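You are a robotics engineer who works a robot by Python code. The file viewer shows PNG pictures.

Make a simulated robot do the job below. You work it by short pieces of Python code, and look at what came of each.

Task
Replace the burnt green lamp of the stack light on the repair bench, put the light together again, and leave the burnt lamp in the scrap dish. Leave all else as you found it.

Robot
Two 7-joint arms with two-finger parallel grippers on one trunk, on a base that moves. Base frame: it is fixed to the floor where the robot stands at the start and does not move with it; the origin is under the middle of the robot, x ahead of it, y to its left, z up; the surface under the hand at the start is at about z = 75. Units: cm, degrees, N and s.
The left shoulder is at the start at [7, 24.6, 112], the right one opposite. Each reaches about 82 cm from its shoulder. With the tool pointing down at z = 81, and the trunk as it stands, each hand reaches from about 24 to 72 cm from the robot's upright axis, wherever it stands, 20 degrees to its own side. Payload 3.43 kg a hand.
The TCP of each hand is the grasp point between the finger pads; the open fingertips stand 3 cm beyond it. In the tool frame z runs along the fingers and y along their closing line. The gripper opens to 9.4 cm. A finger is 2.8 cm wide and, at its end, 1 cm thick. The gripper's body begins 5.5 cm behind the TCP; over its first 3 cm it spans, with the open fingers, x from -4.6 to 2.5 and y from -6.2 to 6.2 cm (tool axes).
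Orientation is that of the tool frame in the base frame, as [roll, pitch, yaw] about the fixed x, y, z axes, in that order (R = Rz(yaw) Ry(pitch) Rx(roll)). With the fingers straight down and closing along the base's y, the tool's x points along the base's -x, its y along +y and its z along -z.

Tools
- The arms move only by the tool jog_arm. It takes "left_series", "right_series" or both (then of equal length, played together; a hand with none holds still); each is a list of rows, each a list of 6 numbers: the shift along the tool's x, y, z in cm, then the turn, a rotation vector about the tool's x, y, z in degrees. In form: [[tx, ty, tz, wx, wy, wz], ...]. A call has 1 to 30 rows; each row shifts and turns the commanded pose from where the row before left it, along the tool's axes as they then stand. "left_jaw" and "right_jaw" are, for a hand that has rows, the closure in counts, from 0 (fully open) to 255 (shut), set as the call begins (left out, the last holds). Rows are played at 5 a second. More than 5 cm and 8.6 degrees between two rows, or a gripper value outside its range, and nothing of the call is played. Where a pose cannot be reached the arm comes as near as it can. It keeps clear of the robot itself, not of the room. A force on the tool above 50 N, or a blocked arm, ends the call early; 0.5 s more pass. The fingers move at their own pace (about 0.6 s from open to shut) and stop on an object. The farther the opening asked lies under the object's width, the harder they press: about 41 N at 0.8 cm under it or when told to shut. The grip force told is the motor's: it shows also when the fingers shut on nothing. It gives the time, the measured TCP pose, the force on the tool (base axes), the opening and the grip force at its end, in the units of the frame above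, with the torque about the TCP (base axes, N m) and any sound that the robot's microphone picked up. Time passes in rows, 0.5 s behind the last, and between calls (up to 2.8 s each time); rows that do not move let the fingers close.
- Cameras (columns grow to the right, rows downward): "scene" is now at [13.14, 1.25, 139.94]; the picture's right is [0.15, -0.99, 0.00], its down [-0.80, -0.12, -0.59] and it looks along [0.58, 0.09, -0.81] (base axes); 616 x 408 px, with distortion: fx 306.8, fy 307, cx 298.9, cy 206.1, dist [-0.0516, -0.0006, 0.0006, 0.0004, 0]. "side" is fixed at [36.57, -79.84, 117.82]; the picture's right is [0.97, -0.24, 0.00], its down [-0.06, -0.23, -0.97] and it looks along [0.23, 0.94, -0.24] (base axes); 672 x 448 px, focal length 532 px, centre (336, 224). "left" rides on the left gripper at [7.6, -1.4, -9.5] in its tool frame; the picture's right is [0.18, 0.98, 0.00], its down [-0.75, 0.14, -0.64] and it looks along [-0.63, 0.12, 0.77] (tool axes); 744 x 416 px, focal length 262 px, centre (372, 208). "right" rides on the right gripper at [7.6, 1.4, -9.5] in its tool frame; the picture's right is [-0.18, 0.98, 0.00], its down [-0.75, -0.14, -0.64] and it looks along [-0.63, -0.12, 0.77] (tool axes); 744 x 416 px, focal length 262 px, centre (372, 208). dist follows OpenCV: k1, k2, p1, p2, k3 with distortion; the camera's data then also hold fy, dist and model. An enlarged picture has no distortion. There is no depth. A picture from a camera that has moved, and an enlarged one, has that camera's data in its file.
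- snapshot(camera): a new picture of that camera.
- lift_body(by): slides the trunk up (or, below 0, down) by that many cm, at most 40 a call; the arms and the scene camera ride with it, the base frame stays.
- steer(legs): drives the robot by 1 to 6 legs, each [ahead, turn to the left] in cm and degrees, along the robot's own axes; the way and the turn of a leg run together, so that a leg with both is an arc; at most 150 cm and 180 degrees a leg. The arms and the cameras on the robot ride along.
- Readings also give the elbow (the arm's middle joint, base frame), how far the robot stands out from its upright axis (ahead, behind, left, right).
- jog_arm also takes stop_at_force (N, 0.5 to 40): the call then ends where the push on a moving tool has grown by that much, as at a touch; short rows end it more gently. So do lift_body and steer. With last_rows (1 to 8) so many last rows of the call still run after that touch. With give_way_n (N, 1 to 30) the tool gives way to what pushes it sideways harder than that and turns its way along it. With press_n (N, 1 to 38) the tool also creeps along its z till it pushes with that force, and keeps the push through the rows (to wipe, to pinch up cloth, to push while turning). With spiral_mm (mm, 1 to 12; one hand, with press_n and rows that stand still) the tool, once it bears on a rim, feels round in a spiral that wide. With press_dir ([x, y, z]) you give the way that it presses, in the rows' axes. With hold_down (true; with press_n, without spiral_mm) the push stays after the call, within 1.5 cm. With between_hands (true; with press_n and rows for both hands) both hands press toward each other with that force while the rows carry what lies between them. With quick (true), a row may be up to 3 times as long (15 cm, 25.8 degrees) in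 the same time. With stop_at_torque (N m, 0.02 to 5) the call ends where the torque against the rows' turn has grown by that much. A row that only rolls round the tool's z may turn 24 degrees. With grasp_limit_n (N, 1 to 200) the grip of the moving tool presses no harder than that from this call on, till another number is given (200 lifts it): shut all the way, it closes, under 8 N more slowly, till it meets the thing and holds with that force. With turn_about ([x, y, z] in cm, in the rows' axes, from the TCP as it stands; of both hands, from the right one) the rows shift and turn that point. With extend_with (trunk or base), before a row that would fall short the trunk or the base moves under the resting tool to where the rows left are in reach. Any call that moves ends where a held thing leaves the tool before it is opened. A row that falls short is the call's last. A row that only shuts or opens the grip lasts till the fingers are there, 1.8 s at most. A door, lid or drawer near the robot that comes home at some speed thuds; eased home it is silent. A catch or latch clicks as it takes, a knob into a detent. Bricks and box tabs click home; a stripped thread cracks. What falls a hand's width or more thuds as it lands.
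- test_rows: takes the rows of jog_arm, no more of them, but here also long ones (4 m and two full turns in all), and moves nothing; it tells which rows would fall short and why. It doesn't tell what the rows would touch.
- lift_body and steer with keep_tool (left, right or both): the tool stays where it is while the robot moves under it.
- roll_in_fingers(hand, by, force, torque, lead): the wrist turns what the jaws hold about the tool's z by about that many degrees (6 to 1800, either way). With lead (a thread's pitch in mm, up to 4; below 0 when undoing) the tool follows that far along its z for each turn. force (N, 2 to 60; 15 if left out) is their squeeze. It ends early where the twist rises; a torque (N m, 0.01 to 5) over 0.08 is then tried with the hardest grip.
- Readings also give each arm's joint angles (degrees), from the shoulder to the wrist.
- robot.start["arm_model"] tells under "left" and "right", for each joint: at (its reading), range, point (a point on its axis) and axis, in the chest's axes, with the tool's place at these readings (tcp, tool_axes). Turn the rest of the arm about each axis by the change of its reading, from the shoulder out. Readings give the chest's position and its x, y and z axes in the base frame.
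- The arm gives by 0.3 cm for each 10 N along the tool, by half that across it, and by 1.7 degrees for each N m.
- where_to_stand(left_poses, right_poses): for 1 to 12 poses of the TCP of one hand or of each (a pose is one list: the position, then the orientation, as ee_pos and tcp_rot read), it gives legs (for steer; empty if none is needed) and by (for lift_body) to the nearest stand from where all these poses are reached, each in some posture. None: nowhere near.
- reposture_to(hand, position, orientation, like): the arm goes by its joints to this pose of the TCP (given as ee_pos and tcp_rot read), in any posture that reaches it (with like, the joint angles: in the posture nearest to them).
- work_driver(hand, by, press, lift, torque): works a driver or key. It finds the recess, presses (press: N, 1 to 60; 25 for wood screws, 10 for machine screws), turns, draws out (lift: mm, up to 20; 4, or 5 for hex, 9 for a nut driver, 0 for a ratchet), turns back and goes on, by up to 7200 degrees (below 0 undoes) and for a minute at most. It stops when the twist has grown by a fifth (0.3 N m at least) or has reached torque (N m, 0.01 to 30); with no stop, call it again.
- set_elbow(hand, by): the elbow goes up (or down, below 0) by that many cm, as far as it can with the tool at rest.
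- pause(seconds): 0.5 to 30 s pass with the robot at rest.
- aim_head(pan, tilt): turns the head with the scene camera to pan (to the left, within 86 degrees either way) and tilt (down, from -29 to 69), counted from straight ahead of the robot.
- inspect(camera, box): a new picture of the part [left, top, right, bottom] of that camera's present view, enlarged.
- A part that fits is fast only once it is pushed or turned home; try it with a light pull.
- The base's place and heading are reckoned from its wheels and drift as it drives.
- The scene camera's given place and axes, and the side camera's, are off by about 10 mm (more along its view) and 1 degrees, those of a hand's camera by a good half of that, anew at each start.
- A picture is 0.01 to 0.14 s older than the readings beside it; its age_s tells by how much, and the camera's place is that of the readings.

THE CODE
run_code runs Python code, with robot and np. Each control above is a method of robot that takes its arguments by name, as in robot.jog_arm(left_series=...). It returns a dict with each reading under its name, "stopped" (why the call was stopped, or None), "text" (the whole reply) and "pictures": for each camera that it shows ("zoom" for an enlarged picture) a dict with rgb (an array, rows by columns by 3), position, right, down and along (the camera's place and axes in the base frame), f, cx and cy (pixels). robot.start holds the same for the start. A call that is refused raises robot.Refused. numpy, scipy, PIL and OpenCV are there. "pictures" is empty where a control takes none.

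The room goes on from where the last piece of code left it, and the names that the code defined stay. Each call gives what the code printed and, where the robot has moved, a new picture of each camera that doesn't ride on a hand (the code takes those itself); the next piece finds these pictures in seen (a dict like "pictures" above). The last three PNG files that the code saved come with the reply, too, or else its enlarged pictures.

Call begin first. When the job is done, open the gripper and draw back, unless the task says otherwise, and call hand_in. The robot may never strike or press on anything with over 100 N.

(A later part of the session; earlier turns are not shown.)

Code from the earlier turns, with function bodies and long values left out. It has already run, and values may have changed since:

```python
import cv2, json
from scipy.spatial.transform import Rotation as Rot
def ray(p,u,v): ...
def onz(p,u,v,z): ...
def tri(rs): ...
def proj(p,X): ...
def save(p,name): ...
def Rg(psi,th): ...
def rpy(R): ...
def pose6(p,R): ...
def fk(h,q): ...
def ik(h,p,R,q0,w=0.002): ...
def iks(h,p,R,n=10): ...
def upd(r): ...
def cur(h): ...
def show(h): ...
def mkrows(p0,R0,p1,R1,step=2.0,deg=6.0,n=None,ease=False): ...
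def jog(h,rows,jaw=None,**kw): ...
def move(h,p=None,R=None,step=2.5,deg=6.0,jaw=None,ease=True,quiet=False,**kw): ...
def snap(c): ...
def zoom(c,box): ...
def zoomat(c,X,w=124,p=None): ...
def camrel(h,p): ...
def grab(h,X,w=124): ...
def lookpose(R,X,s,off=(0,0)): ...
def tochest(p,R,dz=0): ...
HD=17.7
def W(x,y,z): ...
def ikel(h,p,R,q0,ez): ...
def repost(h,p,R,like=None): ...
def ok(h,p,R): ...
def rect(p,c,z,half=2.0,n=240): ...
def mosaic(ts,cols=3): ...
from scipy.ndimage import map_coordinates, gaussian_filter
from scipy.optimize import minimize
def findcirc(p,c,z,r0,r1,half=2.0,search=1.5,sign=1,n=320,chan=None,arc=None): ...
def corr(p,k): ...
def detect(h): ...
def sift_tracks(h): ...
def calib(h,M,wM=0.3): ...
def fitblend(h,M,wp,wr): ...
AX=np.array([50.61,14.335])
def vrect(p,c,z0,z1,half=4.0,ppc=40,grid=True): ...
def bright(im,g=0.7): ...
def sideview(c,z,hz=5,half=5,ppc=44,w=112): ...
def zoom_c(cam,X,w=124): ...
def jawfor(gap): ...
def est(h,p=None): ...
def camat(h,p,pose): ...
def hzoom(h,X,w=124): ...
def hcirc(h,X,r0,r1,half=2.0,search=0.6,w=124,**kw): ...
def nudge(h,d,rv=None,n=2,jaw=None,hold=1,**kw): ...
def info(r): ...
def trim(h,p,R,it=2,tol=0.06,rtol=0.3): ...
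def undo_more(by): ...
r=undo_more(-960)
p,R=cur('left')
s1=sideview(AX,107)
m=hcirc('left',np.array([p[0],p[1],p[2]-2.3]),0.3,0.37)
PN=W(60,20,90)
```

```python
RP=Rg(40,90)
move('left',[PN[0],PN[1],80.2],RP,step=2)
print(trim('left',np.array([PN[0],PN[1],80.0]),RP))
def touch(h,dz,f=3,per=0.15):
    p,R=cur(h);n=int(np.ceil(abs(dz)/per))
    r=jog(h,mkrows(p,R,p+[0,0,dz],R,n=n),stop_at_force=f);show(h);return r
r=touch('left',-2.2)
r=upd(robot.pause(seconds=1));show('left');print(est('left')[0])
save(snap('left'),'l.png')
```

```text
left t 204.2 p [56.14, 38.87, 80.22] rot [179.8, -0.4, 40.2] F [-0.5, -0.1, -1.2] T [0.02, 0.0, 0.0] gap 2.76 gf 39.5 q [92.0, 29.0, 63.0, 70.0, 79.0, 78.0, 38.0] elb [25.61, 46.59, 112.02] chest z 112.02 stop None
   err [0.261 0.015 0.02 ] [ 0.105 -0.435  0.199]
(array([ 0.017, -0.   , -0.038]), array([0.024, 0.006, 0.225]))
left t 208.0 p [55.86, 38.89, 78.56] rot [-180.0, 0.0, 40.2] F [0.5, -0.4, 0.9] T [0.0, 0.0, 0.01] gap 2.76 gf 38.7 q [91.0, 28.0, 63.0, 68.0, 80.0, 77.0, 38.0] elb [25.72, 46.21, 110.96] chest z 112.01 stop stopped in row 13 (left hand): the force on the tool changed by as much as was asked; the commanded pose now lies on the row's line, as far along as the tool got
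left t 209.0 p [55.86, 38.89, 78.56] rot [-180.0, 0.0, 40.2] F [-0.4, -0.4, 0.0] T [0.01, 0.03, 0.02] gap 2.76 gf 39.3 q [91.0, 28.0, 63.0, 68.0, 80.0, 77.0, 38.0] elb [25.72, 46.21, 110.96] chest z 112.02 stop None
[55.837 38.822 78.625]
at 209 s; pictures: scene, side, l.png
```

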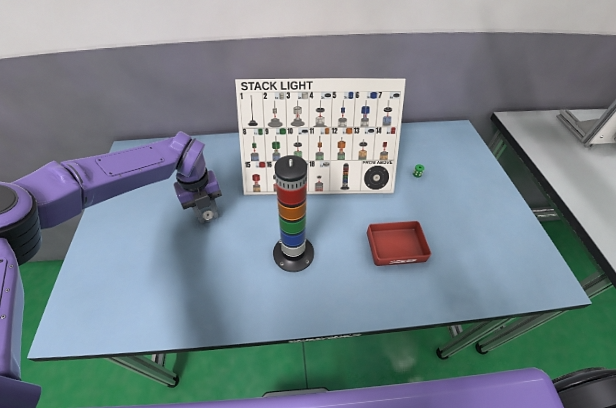

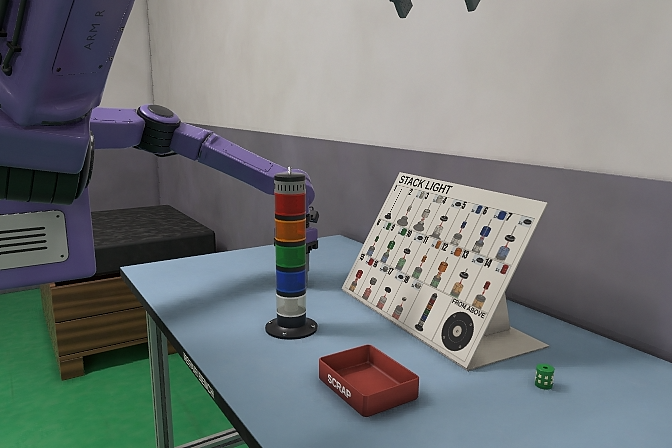

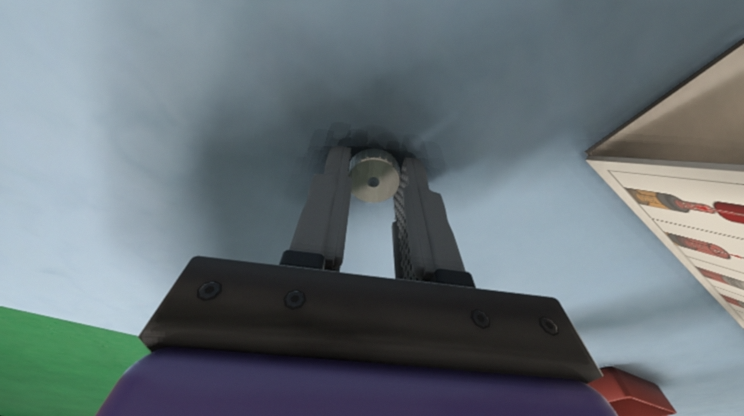

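```python
TZ=75.05
PARK={'nut':est('left')}
r=jog('left',[[0]*6]*3,jawfor(5.0))
p,R=cur('left');move('left',p+[0,0,5],R,step=1.5,quiet=True)
m=hcirc('left',np.array([p[0],p[1],TZ+1.33]),1.35,1.5,half=2.5,sign=0);print(m['c'],m['r'],m['s']);save(m['im'],'n.png')
move('left',W(54,26,108),Rg(10,70),step=3.5,jaw=0,quiet=True)
PSI=-12;RS=Rg(PSI,30)
U=np.array([np.cos(np.radians(PSI)),np.sin(np.radians(PSI)),0])
pre=np.array([*AX,101.0])-9*U
if ok('left',pre+[0,6,6],RS): move('left',pre+[0,6,6],RS,step=3,quiet=True)
if ok('left',pre,RS): move('left',pre,RS,step=2)
save(snap('left'),'l.png')
```

```text
[55.869 38.753 76.38 ] 1.4265549139086122 5.089103351615162
NOT OK [ 41.807  22.206 107.   ] left hand would fall short: row 7, 8 (row 7: joint 4 at its end (1 is at the shoulder); short by 1.8 cm and 4.0 degrees; the last pose is in reach with the trunk moved by -10.0 cm; with extend_with the robot looks for a place from which the rows are in reach)
NOT OK [ 41.807  16.206 101.   ] left hand would fall short: row 6, 7, 8 (row 6: joint 4 at its end (1 is at the shoulder); short by 0.5 cm and 1.0 degrees; the last pose is in reach with the trunk moved by 10.0 cm; with extend_with the robot looks for a place from which the rows are in reach)
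at 214 s; pictures: scene, side, n.png, l.png
```

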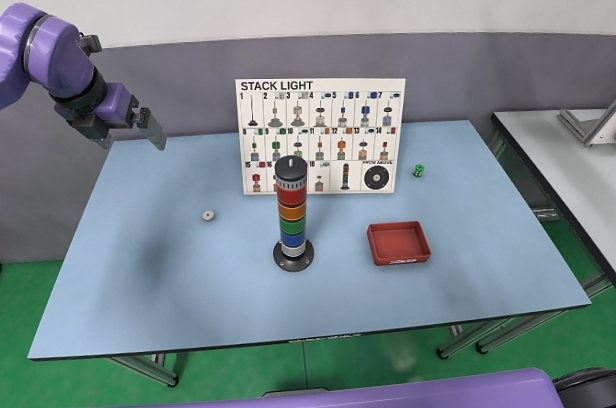

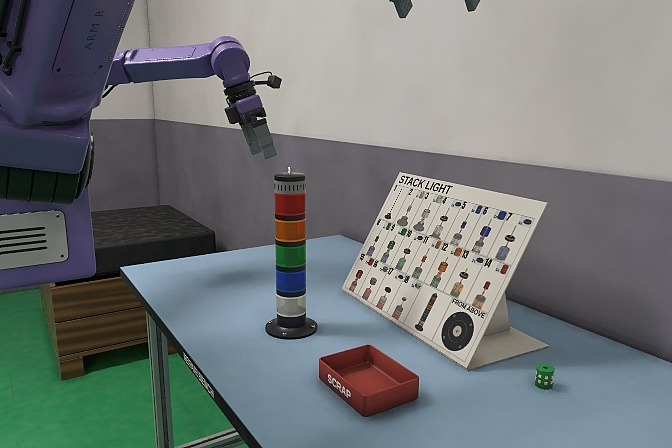

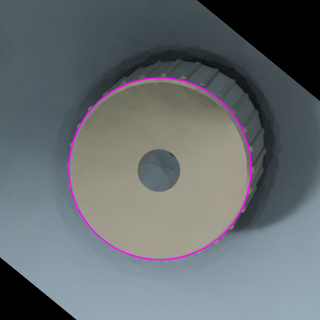

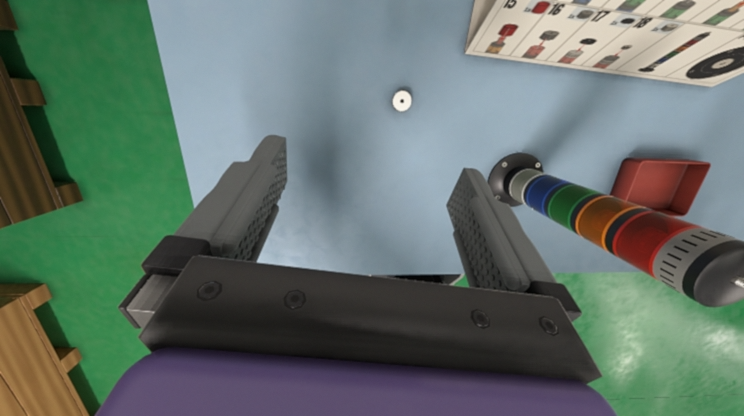

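```python
PARK['nutc']=m['c']
PSI=-15;RS=Rg(PSI,30);SG=1.5
def tcpfor(xy,z,R,s=SG): return np.array([xy[0],xy[1],z])-s*R[:,2]
def go(h,p,R,**kw):
    assert ok(h,p,R)
    return move(h,p,R,**kw)
go('left',tcpfor(AX,114,RS)+[0,12,0],RS,step=3,quiet=True)
go('left',tcpfor(AX,112,RS),RS,step=3)
print(trim('left',tcpfor(AX,112,RS),RS))
go('left',tcpfor(AX,100.7,RS),RS,step=1.2,stop_at_force=6)
print(trim('left',tcpfor(AX,100.7,RS),RS))
TIP=np.array([*AX,105.95])
m=hcirc('left',TIP,0.15,0.22,half=1.5,sign=0);print(m['c'],m['r'],m['s'],m['tool'])
save(np.hstack([sideview(AX,103,8,8,28,150),cv2.resize(m['im'],(448,448))]),'s.png');save(snap('left'),'l.png')
```

```text
left t 218.8 p [49.38, 14.32, 112.82] rot [-179.9, -60.1, -14.9] F [0.1, 0.3, 0.0] T [-0.01, 0.01, 0.02] gap 9.42 gf 0.0 q [125.0, 39.0, 78.0, 129.0, 42.0, 64.0, 60.0] elb [18.43, 48.4, 125.38] chest z 112.01 stop None
   err [ 0.025 -0.351  0.07 ] [ 0.022 -0.109  0.187]
(array([0.064, 0.046, 0.042]), array([-0.004,  0.346, -0.392]))
left t 225.7 p [49.28, 14.5, 101.39] rot [-179.9, -60.1, -14.9] F [-0.3, -0.3, -0.3] T [0.02, 0.01, 0.02] gap 9.42 gf 0.0 q [113.0, 37.0, 68.0, 133.0, 16.0, 64.0, 74.0] elb [21.54, 48.66, 120.65] chest z 112.01 stop None
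   err [-0.075 -0.171 -0.06 ] [ 0.022 -0.109  0.187]
(array([0.102, 0.156, 0.025]), array([ 0.013, -0.125,  0.162]))
[ 50.63   14.436 105.95 ] 0.1937827642510874 7.253663882633109 [ 4.495  0.075 -1.16 ]
at 227 s; pictures: scene, side, s.png, l.png
```

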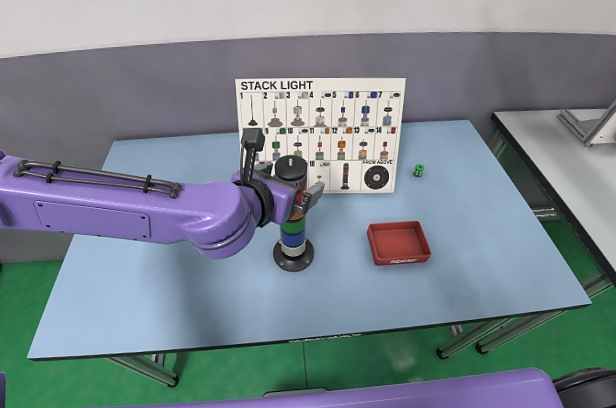

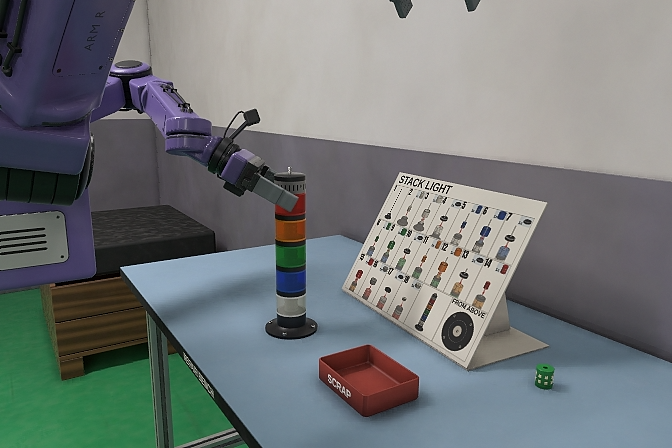

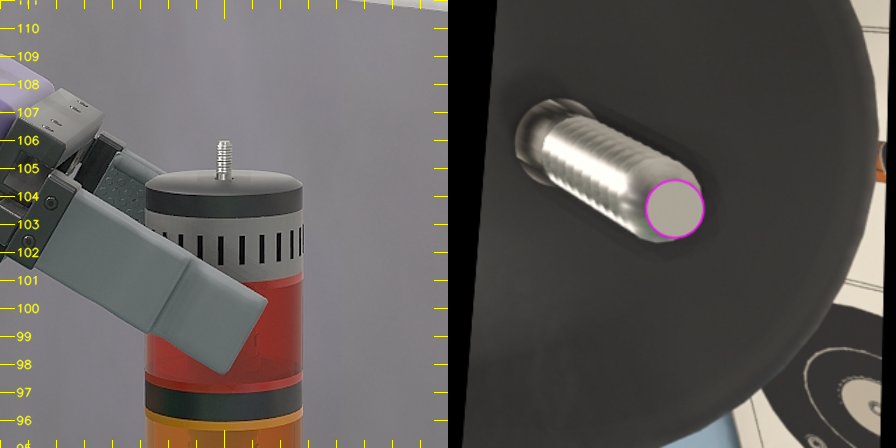

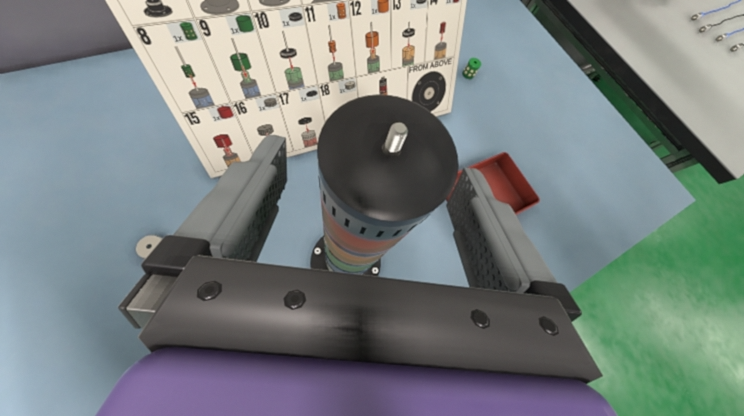

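```python
def rel(h,d,step=1.5,jaw=None,ease=True,hold=1,quiet=True,**kw):
    p0,R0=est(h);rows=mkrows(p0,R0,p0+np.array(d,float),R0,step,ease=ease)+[[0]*6]*hold
    for i in range(0,len(rows),30):
        r=jog(h,rows[i:i+30],jaw,**kw)
        if r['stopped']: break
    if r['stopped'] or not quiet: show(h)
    return r
def grip(h,f=15):
    r=jog(h,[[0]*6]*8,255,grasp_limit_n=f);r=upd(robot.pause(seconds=1.0));show(h);return r
YT=RS[:,1]
rel('left',0.06*YT)
grip('left',15)
m=hcirc('left',TIP,0.15,0.22,half=1.5,sign=0);print(m['c'],m['r'],m['s'],m['tool'],m['pose'][0],rpy(m['pose'][1]))
GR={'A':dict(pose=m['pose'],tip=m['tool'],l=snap('left'))}
rel('left',[0,0,2],step=0.5,stop_at_force=8,quiet=False)
save(sideview(AX,102,7,6,36,130),'s.png')
```

```text
left t 233.2 p [49.54, 14.75, 101.54] rot [-179.9, -60.1, -15.3] F [-0.4, 0.6, 0.3] T [0.0, 0.02, -0.03] gap 5.71 gf 12.4 q [113.0, 37.0, 68.0, 133.0, 16.0, 63.0, 73.0] elb [21.33, 48.83, 120.58] chest z 112.01 stop None
[ 50.593  14.39  105.95 ] 0.19335229686429367 7.285607512313031 [ 4.434  0.02  -1.204] [ 49.474  14.721 101.507] [-179.80464227167673, -60.085036807891136, -15.328618244689684]
left t 234.9 p [49.52, 14.87, 103.44] rot [-179.9, -60.0, -15.1] F [0.0, -0.9, -1.0] T [-0.04, 0.01, 0.0] gap 5.71 gf 11.9 q [115.0, 38.0, 70.0, 133.0, 21.0, 63.0, 71.0] elb [20.92, 48.88, 121.5] chest z 112.01 stop None
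at 235 s; pictures: scene, side, s.png
```

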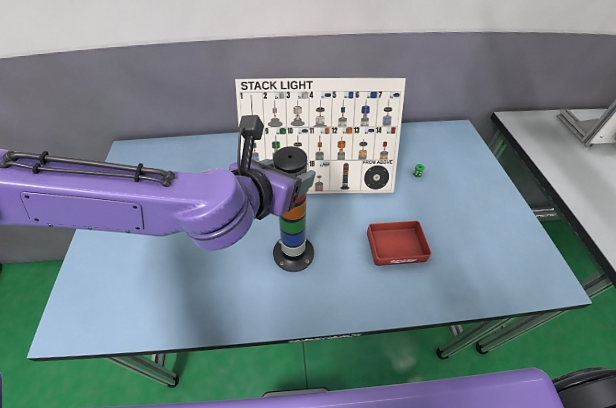

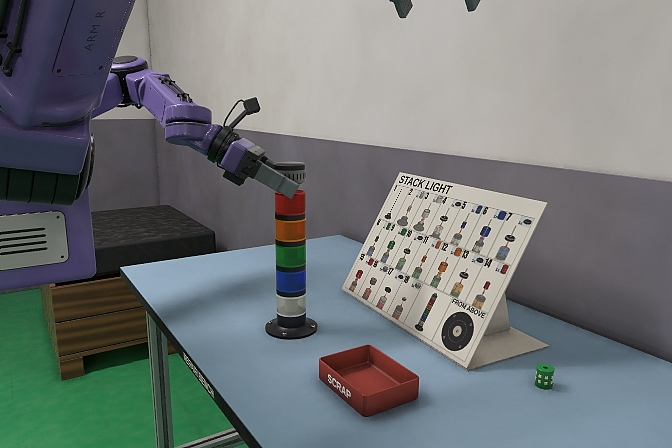

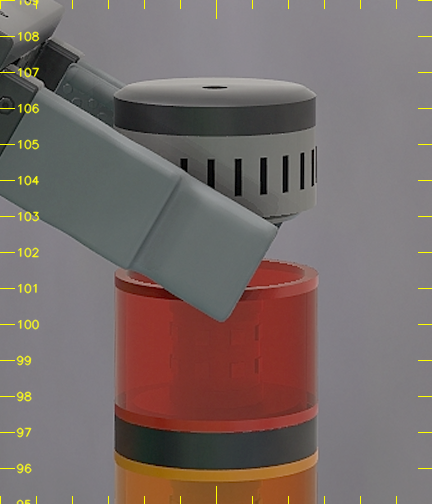

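```python
def touch(h,dz,f=3,per=0.15):
    p,R=est(h);n=int(np.ceil(abs(dz)/per))
    r=jog(h,mkrows(p,R,p+[0,0,dz],R,n=n),stop_at_force=f);show(h);return r
r=touch('left',-2.3)
s1=sideview(AX,102,7,6,36,130)
r=jog('left',[[0]*6]*3,jawfor(7.2))
s2=sideview(AX,102,7,6,36,130)
U=np.array([np.cos(np.radians(PSI)),np.sin(np.radians(PSI)),0])
SG=2.2
d=tcpfor(AX,99.4,RS,SG)-tcpfor(AX,100.7,RS,1.5)
e=est('left')[0];print(e, tcpfor(AX,100.7,RS,1.5))
d[2]=tcpfor(AX,99.4,RS,SG)[2]-e[2]
rel('left',d,step=0.5,quiet=False)
m=hcirc('left',TIP,0.15,0.22,half=1.5,sign=0)
def axoff(m,R=None,zref=None):
    # where the vertical through the measured point crosses the tool's x=0 plane: (y, s) in the tool frame
    up=m['pose'][1].T@np.array([0,0,1.]);q=m['tool']-up*m['tool'][0]/up[0];return q[1:]
print(m['c'],m['r'],m['s'],axoff(m),m['pose'][0])
save(np.hstack([s1,s2,sideview(AX,102,7,6,36,130)]),'s.png')
```

```text
left t 238.8 p [49.35, 14.72, 101.55] rot [-180.0, -60.0, -15.1] F [0.5, -0.3, -0.1] T [-0.01, -0.04, 0.01] gap 5.71 gf 12.1 q [113.0, 37.0, 68.0, 133.0, 16.0, 63.0, 73.0] elb [21.22, 48.61, 120.58] chest z 112.01 stop stopped in row 16 (left hand): the force on the tool changed by as much as was asked; the commanded pose now lies on the row's line, as far along as the tool got
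[ 49.353  14.668 101.502] [ 49.355  14.671 101.45 ]
left t 241.1 p [48.88, 14.79, 100.56] rot [-180.0, -60.0, -15.0] F [0.2, 0.1, -0.4] T [-0.03, 0.02, 0.02] gap 7.19 gf 0.0 q [112.0, 38.0, 68.0, 134.0, 14.0, 64.0, 74.0] elb [21.47, 49.07, 120.19] chest z 112.01 stop None
[ 50.616  14.333 105.95 ] 0.19174421962617955 7.372395209627998 [-0.015  1.999] [ 48.94   14.767 100.485]
at 241 s; pictures: scene, side, s.png
```

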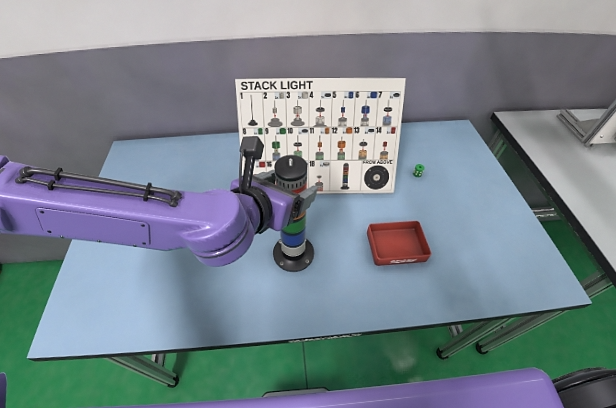

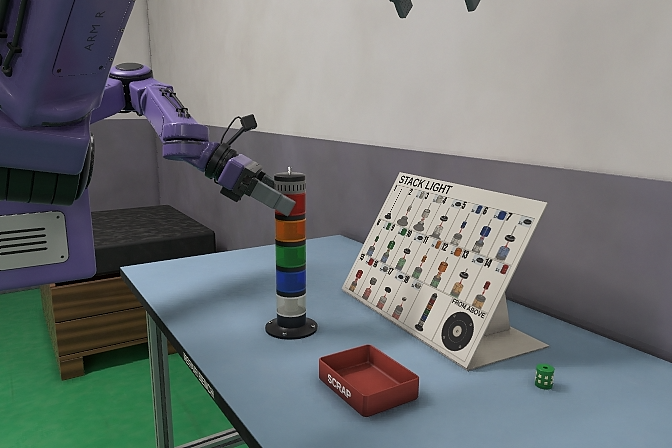

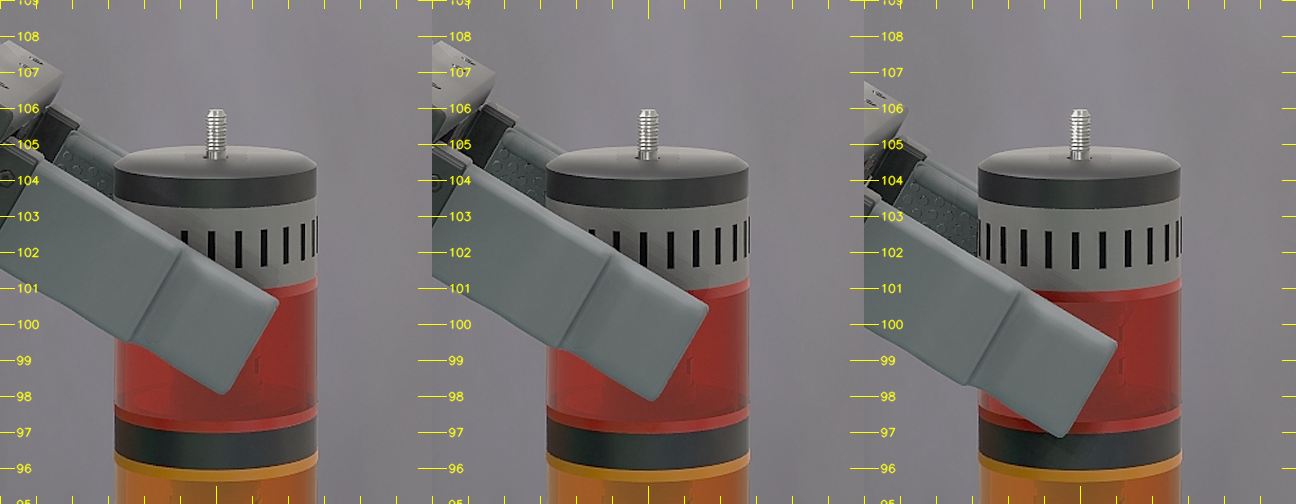

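```python
rel('left',-0.25*U,step=0.3)
grip('left',15)
m=hcirc('left',TIP,0.15,0.22,half=1.5,sign=0);print(m['c'],m['r'],m['s'],axoff(m),m['pose'][0],rpy(m['pose'][1]))
GR={'A':dict(pose=m['pose'],ax=axoff(m),l=snap('left'))}
rel('left',[0,0,2],step=0.5,stop_at_force=8,quiet=False)
save(sideview(AX,102,7,6,36,130),'s.png')
```

```text
left t 245.8 p [48.58, 14.94, 100.62] rot [-180.0, -60.0, -15.1] F [0.6, 0.3, -0.3] T [0.01, 0.01, 0.02] gap 5.56 gf 11.9 q [112.0, 38.0, 67.0, 135.0, 13.0, 64.0, 74.0] elb [20.94, 49.23, 120.03] chest z 112.01 stop None
[ 50.616  14.332 105.95 ] 0.19482823985112277 7.313646962132278 [0.034 2.442] [ 48.581  14.913 100.558] [-179.8204332490529, -60.064322856483294, -15.247104923740434]
left t 247.5 p [48.58, 14.98, 102.43] rot [-179.9, -60.0, -15.2] F [-0.2, -0.3, -0.2] T [0.0, -0.01, 0.0] gap 5.56 gf 12.1 q [114.0, 39.0, 69.0, 135.0, 18.0, 64.0, 72.0] elb [20.72, 49.22, 121.08] chest z 112.01 stop None
at 248 s; pictures: scene, side, s.png
```

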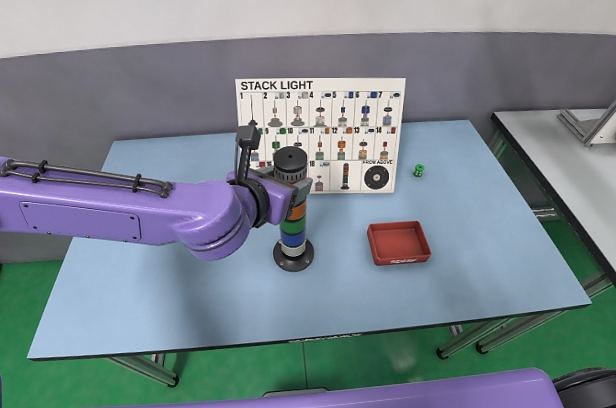

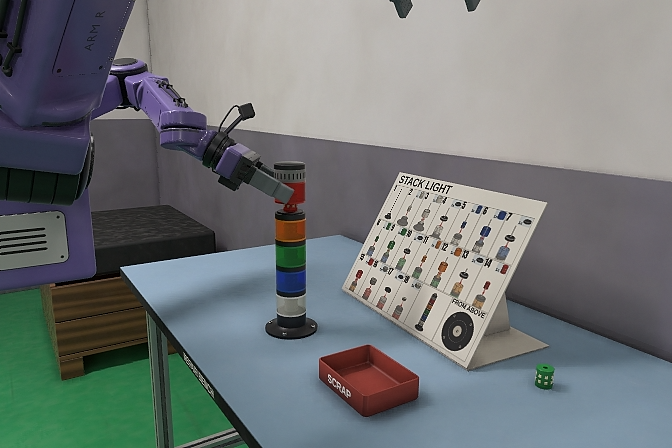

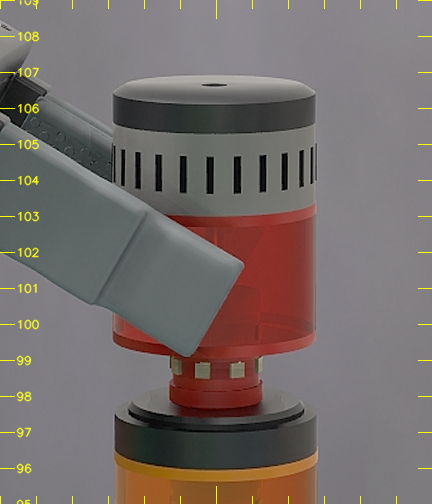

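```python
rel('left',[0,0,3.5],step=0.5,stop_at_force=8)
rel('left',[0,0,6.0],step=1.0,quiet=False)
g=GR['A'];g['top']=104.78-g['pose'][0][2];g['bot']=97.55-g['pose'][0][2]
def held(h,g,r0=0.33,r1=0.43,sign=0,**kw):
    p,R=est(h);X=p+R@np.array([0,g['ax'][0],g['ax'][1]]);X[2]=p[2]+g['top']
    z,pose=hzoom(h,X);X[2]=pose[0][2]+g['top']
    c,r,s,im=findcirc(z,X,X[2],r0,r1,half=kw.pop('half',1.5),search=kw.pop('search',0.5),sign=sign,**kw)
    m=dict(c=c,r=r,s=s,im=im,pose=pose,tool=pose[1].T@(c-pose[0]),z=z);m['ax']=axoff(m)
    print('held c',c,'r',round(r,3),'s',round(s,1),'ax',m['ax']);return m
m=held('left',g)
save(np.hstack([sideview(AX,108,9,6,28,150),bright(cv2.resize(m['im'],(504,504)),0.6)]),'s.png');save(snap('left'),'l.png')
```

```text
left t 252.3 p [48.65, 15.07, 111.99] rot [-179.9, -60.0, -15.2] F [0.2, -0.2, 0.5] T [-0.01, -0.01, 0.03] gap 5.56 gf 11.7 q [125.0, 41.0, 78.0, 132.0, 41.0, 63.0, 61.0] elb [17.62, 49.18, 125.02] chest z 112.01 stop None
held c [ 50.568  14.433 116.231] r 0.345 s 6.9 ax [0.026 2.332]
at 252 s; pictures: scene, side, s.png, l.png
```

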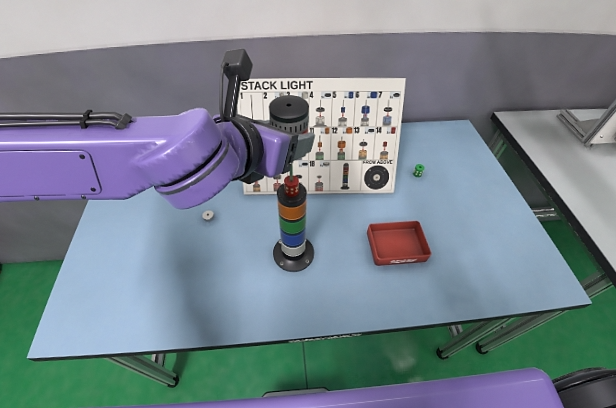

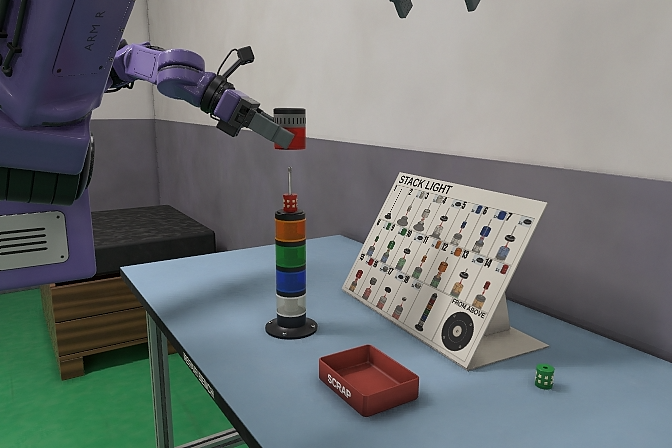

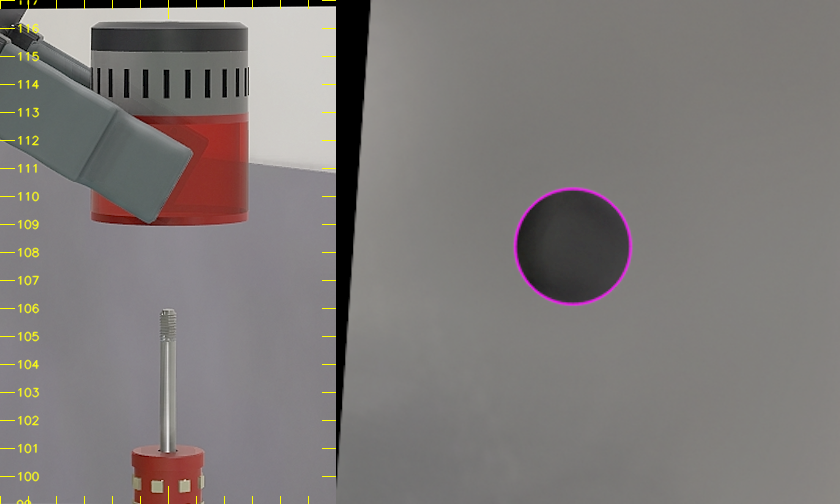

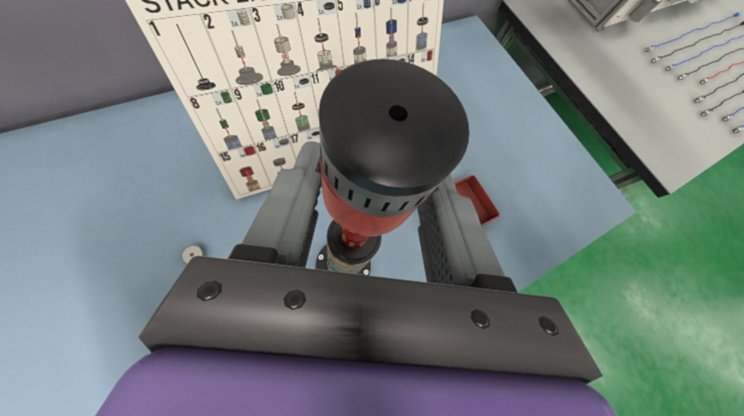

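```python
g['hold']=m['ax']
RK=Rg(HD+8,30)
def carry_to_table(h,g,xy,Rk,name,zc=None):
    p,R=est(h)
    a=tcpfor(xy,0,Rk,g['ax'][1]);a[2]=p[2] if zc is None else zc
    go(h,a,Rk,step=2.0,deg=3,quiet=True)
    a[2]=TZ-g['bot']+1.5
    go(h,a,Rk,step=2.0,quiet=True)
    e=est(h);nudge(h,[0,0,0],np.degrees(Rot.from_matrix(Rk@e[1].T).as_rotvec()));show(h)
carry_to_table('left',g,W(66,42,0),RK,'A')
m=held('left',g)
save(zoom_c('side',m['c']-[0,0,4],130),'s.png');save(snap('left'),'l.png')
```

```text
left t 266.0 p [53.04, 60.77, 79.6] rot [-179.6, -60.2, 25.0] F [-0.6, 0.3, -1.6] T [0.01, 0.01, 0.0] gap 5.56 gf 12.3 q [83.0, 63.0, 61.0, 89.0, -13.0, 35.0, 101.0] elb [10.78, 55.17, 108.5] chest z 112.01 stop None
held c [54.865 61.473 83.775] r 0.346 s 7.3 ax [0.045 2.326]
at 266 s; pictures: scene, side, s.png, l.png
```

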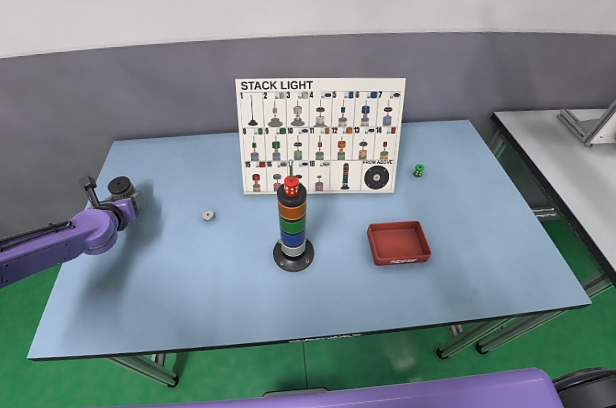

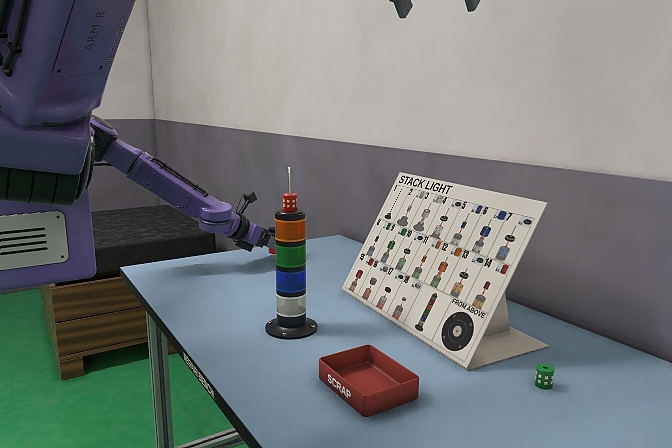

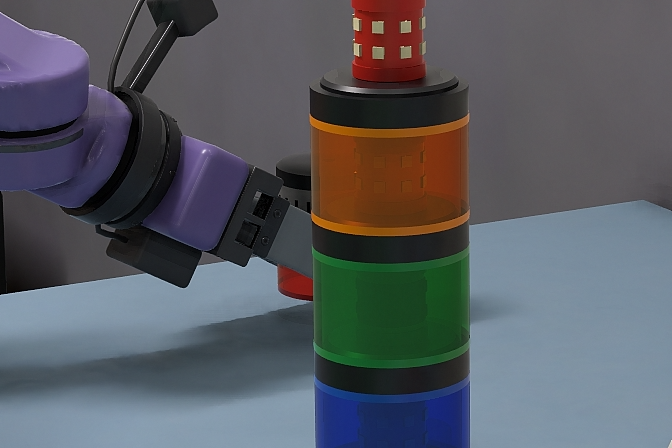

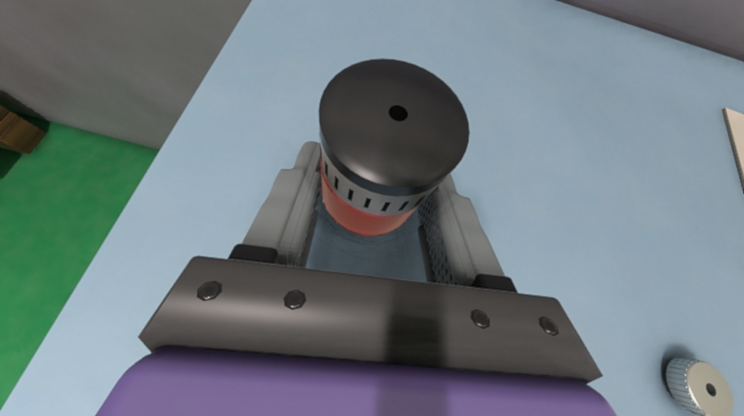

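```python
def setdown(h,g,name,gap,up=10):
    r=touch(h,-2.2,f=2.5,per=0.12)
    e=est(h);print('bottom at',e[0][2]+g['bot']);assert abs(e[0][2]+g['bot']-TZ)<0.35
    PARK[name]=e
    jog(h,[[0]*6]*4,jawfor(gap))
    m=held(h,g);PARK[name+'c']=m['c']
    rel(h,[0,0,up],step=1.5)
    return m
m=setdown('left',g,'A',7.6)
save(snap('left'),'l.png')
```

```text
left t 270.2 p [53.24, 60.59, 77.85] rot [-179.6, -60.1, 25.2] F [0.5, -0.5, -0.1] T [-0.04, -0.01, 0.03] gap 5.56 gf 11.9 q [80.0, 61.0, 62.0, 86.0, -16.0, 34.0, 105.0] elb [11.84, 54.89, 107.61] chest z 112.04 stop stopped in row 19 (left hand): the force on the tool changed by as much as was asked; the commanded pose now lies on the row's line, as far along as the tool got
bottom at 74.80386600222552
held c [54.99  61.439 82.019] r 0.346 s 7.3 ax [0.044 2.328]
at 274 s; pictures: scene, side, l.png
```

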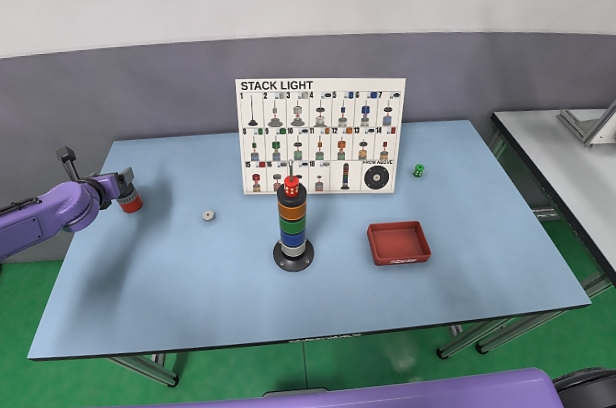

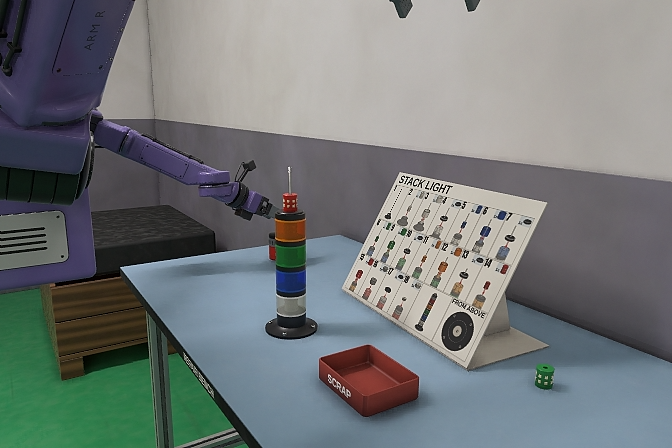

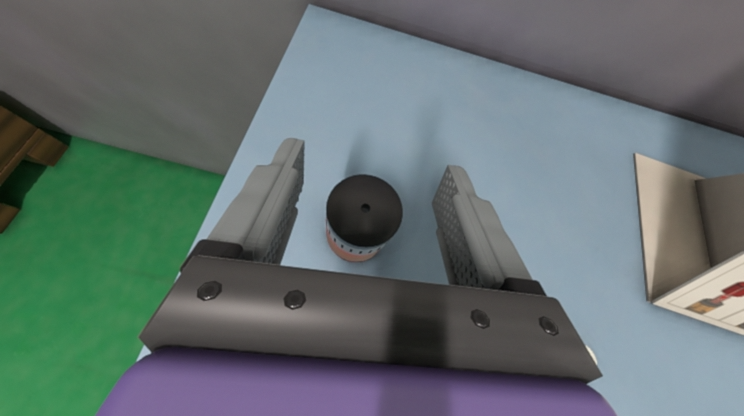

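```python
s0=sideview(AX,99,5,4,48,112)
def to_rod(h,R,z,s,gap,ztop=111):
    p,_=est(h);a=tcpfor(AX,ztop,R,s)
    if p[2]<100: rel(h,[0,0,104-p[2]],step=3)
    side=-R[:,1]*(1 if h=='left' else -1)
    go(h,a+side*10,R,step=3,jaw=jawfor(gap),quiet=True)
    go(h,a,R,step=2.5,quiet=True)
    e=est(h);nudge(h,[0,0,0],np.degrees(Rot.from_matrix(R@e[1].T).as_rotvec()))
    m=center_on_tip(h,s)
    rel(h,[0,0,tcpfor(AX,z,R,s)[2]-est(h)[0][2]],step=1.3,stop_at_force=6)
def center_on_tip(h,s,y=0.0,tol=0.04,it=3):
    for i in range(it+1):
        m=hcirc(h,TIP,0.16,0.22,half=1.2,search=0.5,sign=0);a=axoff(m);R=m['pose'][1]
        u=R[:,2].copy();u[2]=0;c=np.linalg.norm(u);u/=c
        d=(a[0]-y)*R[:,1]+(a[1]-s)*c*u
        print('  tip',m['c'],round(m['r'],3),round(m['s'],1),'ax',a)
        if np.linalg.norm(d)<tol or i==it: break
        assert np.linalg.norm(d)<0.7
        nudge(h,d)
    return m
to_rod('left',RS,100.0,2.0,5.0)
m=center_on_tip('left',2.0);show('left')
save(np.hstack([s0,sideview(AX,99,5,4,48,112)]),'s.png');save(snap('left'),'l.png')
```

```text
tip [ 50.604  14.284 105.95 ] 0.198 8.6 ax [-0.073  1.73 ]
  tip [ 50.694  14.327 105.95 ] 0.198 8.2 ax [0.025 2.038]
  tip [ 50.696  14.321 105.95 ] 0.198 8.1 ax [0.036 2.023]
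  tip [ 50.617  14.319 105.95 ] 0.198 8.5 ax [-0.078  1.932]
  tip [ 50.59   14.344 105.95 ] 0.193 5.5 ax [-0.111  1.909]
  tip [ 51.032  14.836 105.95 ] 0.141 6.4 ax [-0.692  2.484]
Traceback (most recent call last):
  File "code33", line 23, in <module>
    m=center_on_tip('left',2.0);show('left')
  File "code33", line 19, in center_on_tip
    assert np.linalg.norm(d)<0.7
           ^^^^^^^^^^^^^^^^^^^^^
AssertionError
at 291 s; pictures: scene, side, 331_zoom.png, 336_zoom.png, 339_zoom.png
```

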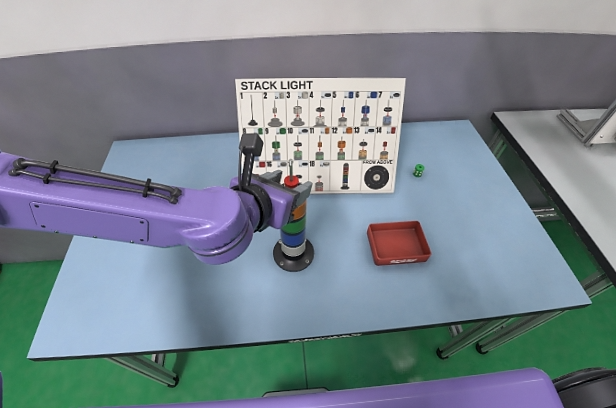

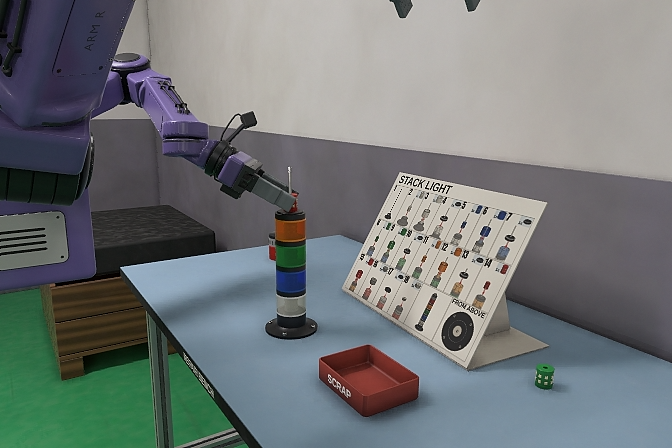

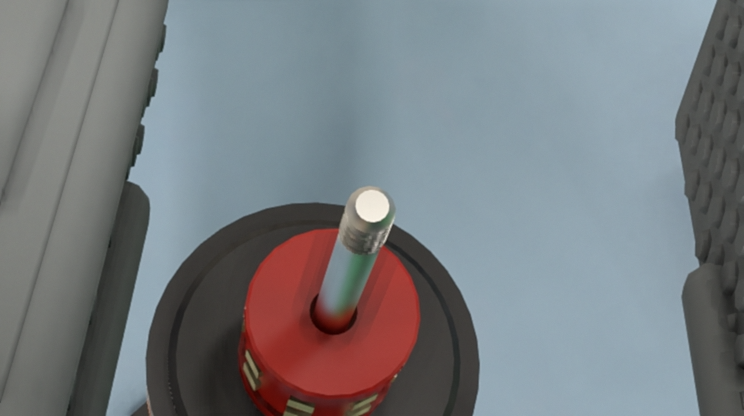

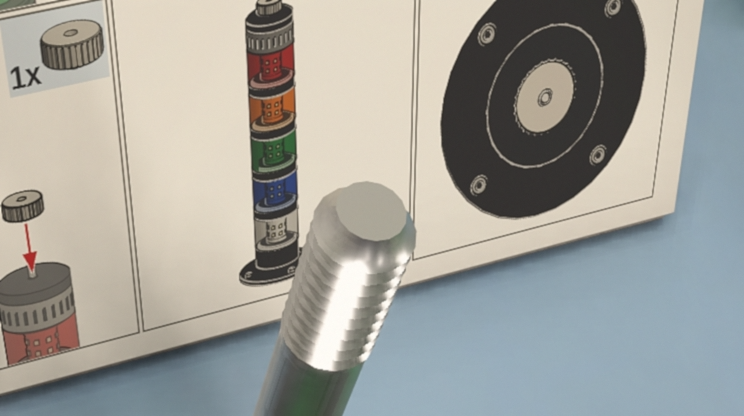

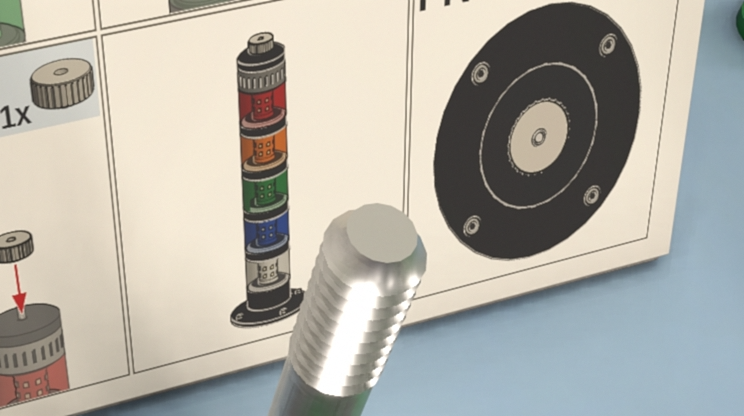

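```python
def findcirc(p,c,z,r0,r1,half=2.0,search=1.5,sign=1,n=320,chan=None,arc=None):
    im,g=rect(p,c,z,half,n);s=g[1]-g[0]
    G=im.astype(float).mean(2) if chan is None else im.astype(float)@np.array(chan,float)
    G=gaussian_filter(G,1.0)
    a=np.linspace(0,2*np.pi,72,endpoint=False) if arc is None else np.radians(np.linspace(*arc,60))
    ca,sa=np.cos(a),np.sin(a)
    def sc(x,y,r):
        x=np.atleast_1d(x)[:,None];y=np.atleast_1d(y)[:,None]
        def samp(rr,o=0): return map_coordinates(G,[(half-(y+rr*sa+o*ca))/s,(x+rr*ca-o*sa+half)/s],order=1,mode='nearest')
        d=samp(r+1.5*s)-samp(r-1.5*s);t=np.abs(samp(r,1.5*s)-samp(r,-1.5*s))
        d=np.abs(d) if sign==0 else sign*d
        d=np.where(d>0,np.maximum(d-1.5*t,0),d)
        return (np.sign(d)*np.log1p(np.abs(d)/3)).mean(1)
    gg=np.arange(-search,search+1e-6,1.5*s);xx,yy=[k.ravel() for k in np.meshgrid(gg,gg)]
    best=(-1e9,)
    for r in np.arange(r0,r1+1e-6,1.5*s):
        v=sc(xx,yy,r);i=v.argmax()
        if v[i]>best[0]: best=(v[i],xx[i],yy[i],r)
    x0=np.array(best[1:])
    o=minimize(lambda k:-sc(*k)[0]+20*(max(0,k[2]-r1)+max(0,r0-k[2])),x0,method='Nelder-Mead',options=dict(xatol=1e-3,fatol=1e-4,initial_simplex=np.vstack([x0,x0+s*np.eye(3)])))
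    x,y,r=o.x
    im=im.copy();cv2.circle(im,(int(round((x+half)/s*16)),int(round((half-y)/s*16))),int(r/s*16),(255,0,255),1,cv2.LINE_AA,4)
    return np.array([c[0]+x,c[1]+y,z]),r,-o.fun,im
def tipm(h): return hcirc(h,TIP,0.18,0.21,half=1.2,search=0.35,sign=0)
def center_on_tip(h,s,y=0.0,tol=0.05,it=3):
    for i in range(it+1):
        m=tipm(h);a=axoff(m);R=m['pose'][1]
        u=R[:,2].copy();u[2]=0;c=np.linalg.norm(u);u/=c
        d=(a[0]-y)*R[:,1]+(a[1]-s)*c*u
        print('  tip',m['c'],round(m['r'],3),round(m['s'],1),'ax',a)
        if np.linalg.norm(d)<tol or i==it: break
        assert np.linalg.norm(d)<0.7
        nudge(h,0.8*d)
    return m
m=center_on_tip('left',2.0,tol=0.08);show('left')
save(np.hstack([s0,sideview(AX,99,5,4,48,112),cv2.resize(m['im'],(480,480))]),'s.png');save(snap('left'),'l.png')
```

```text
tip [ 50.444  14.301 105.95 ] 0.187 2.0 ax [-0.021  1.99 ]
left t 291.2 p [48.82, 14.74, 101.04] rot [179.6, -60.1, -14.7] F [-0.8, 0.2, 0.7] T [0.01, -0.01, 0.02] gap 5.04 gf 0.1 q [117.0, 36.0, 64.0, 134.0, 15.0, 62.0, 78.0] elb [21.21, 48.37, 121.97] chest z 112.0 stop None
at 291 s; pictures: s.png, l.png
```

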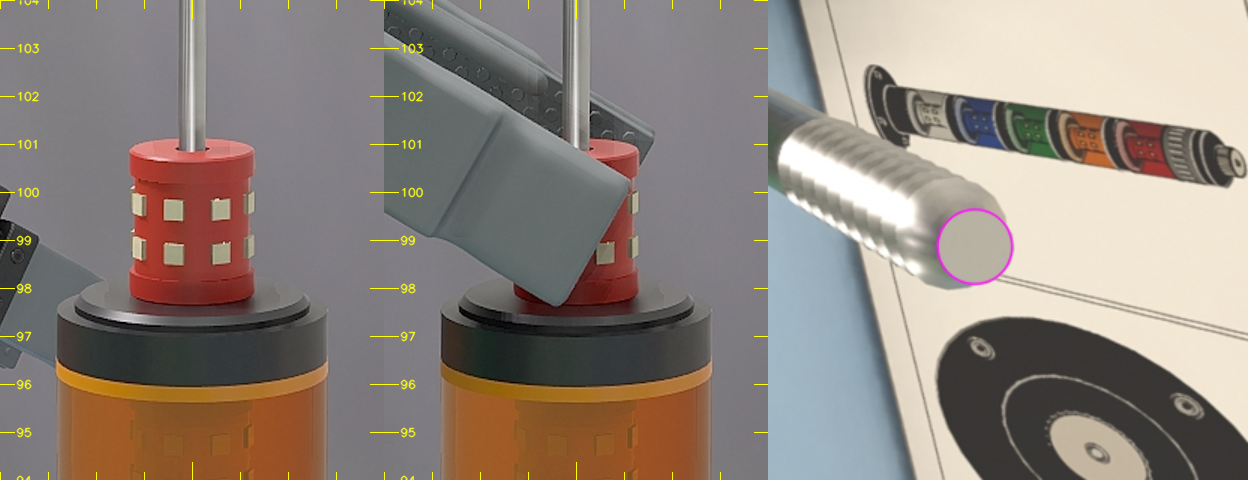

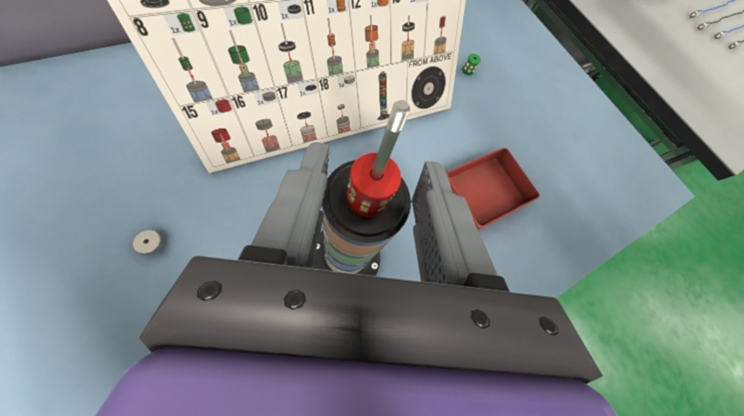

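```python
def slide_up(h,dz,f=7,step=0.9):
    z0=est(h)[0][2]
    for i in range(5):
        left=z0+dz-est(h)[0][2]
        if left<0.4: return
        r=rel(h,[0,0,left],step=step,stop_at_force=f)
        if r['stopped']: raise RuntimeError('stopped')
grip('left',12)
m=tipm('left');print(m['c'],m['s'],axoff(m))
g=GR['RL']=dict(pose=m['pose'],ax=axoff(m));g['top']=100.9-m['pose'][0][2];g['bot']=97.9-m['pose'][0][2]
slide_up('left',10.5);show('left')
m=held('left',g,0.31,0.40,sign=1);g['hold']=m['ax']
save(np.hstack([sideview(AX,107,5,4,48,112),cv2.resize(m['im'],(480,480))]),'s.png')
```

```text
left t 295.8 p [48.9, 14.74, 100.95] rot [179.6, -60.1, -14.6] F [-0.6, -0.1, -0.8] T [0.01, 0.0, -0.01] gap 2.47 gf 7.4 q [117.0, 36.0, 64.0, 134.0, 16.0, 62.0, 78.0] elb [21.26, 48.48, 122.26] chest z 112.0 stop None
[ 50.5   14.34 105.95] 1.933644475855413 [-0.003  1.922]
left t 300.9 p [48.93, 14.73, 111.53] rot [179.6, -60.1, -14.6] F [-0.2, 0.3, 0.5] T [-0.02, 0.01, -0.02] gap 2.47 gf 7.3 q [129.0, 39.0, 73.0, 131.0, 42.0, 60.0, 65.0] elb [17.39, 48.46, 126.62] chest z 112.0 stop None
held c [ 50.7    14.226 111.398] r 0.35 s 2.8 ax [0.01  2.148]
at 301 s; pictures: scene, side, s.png
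```

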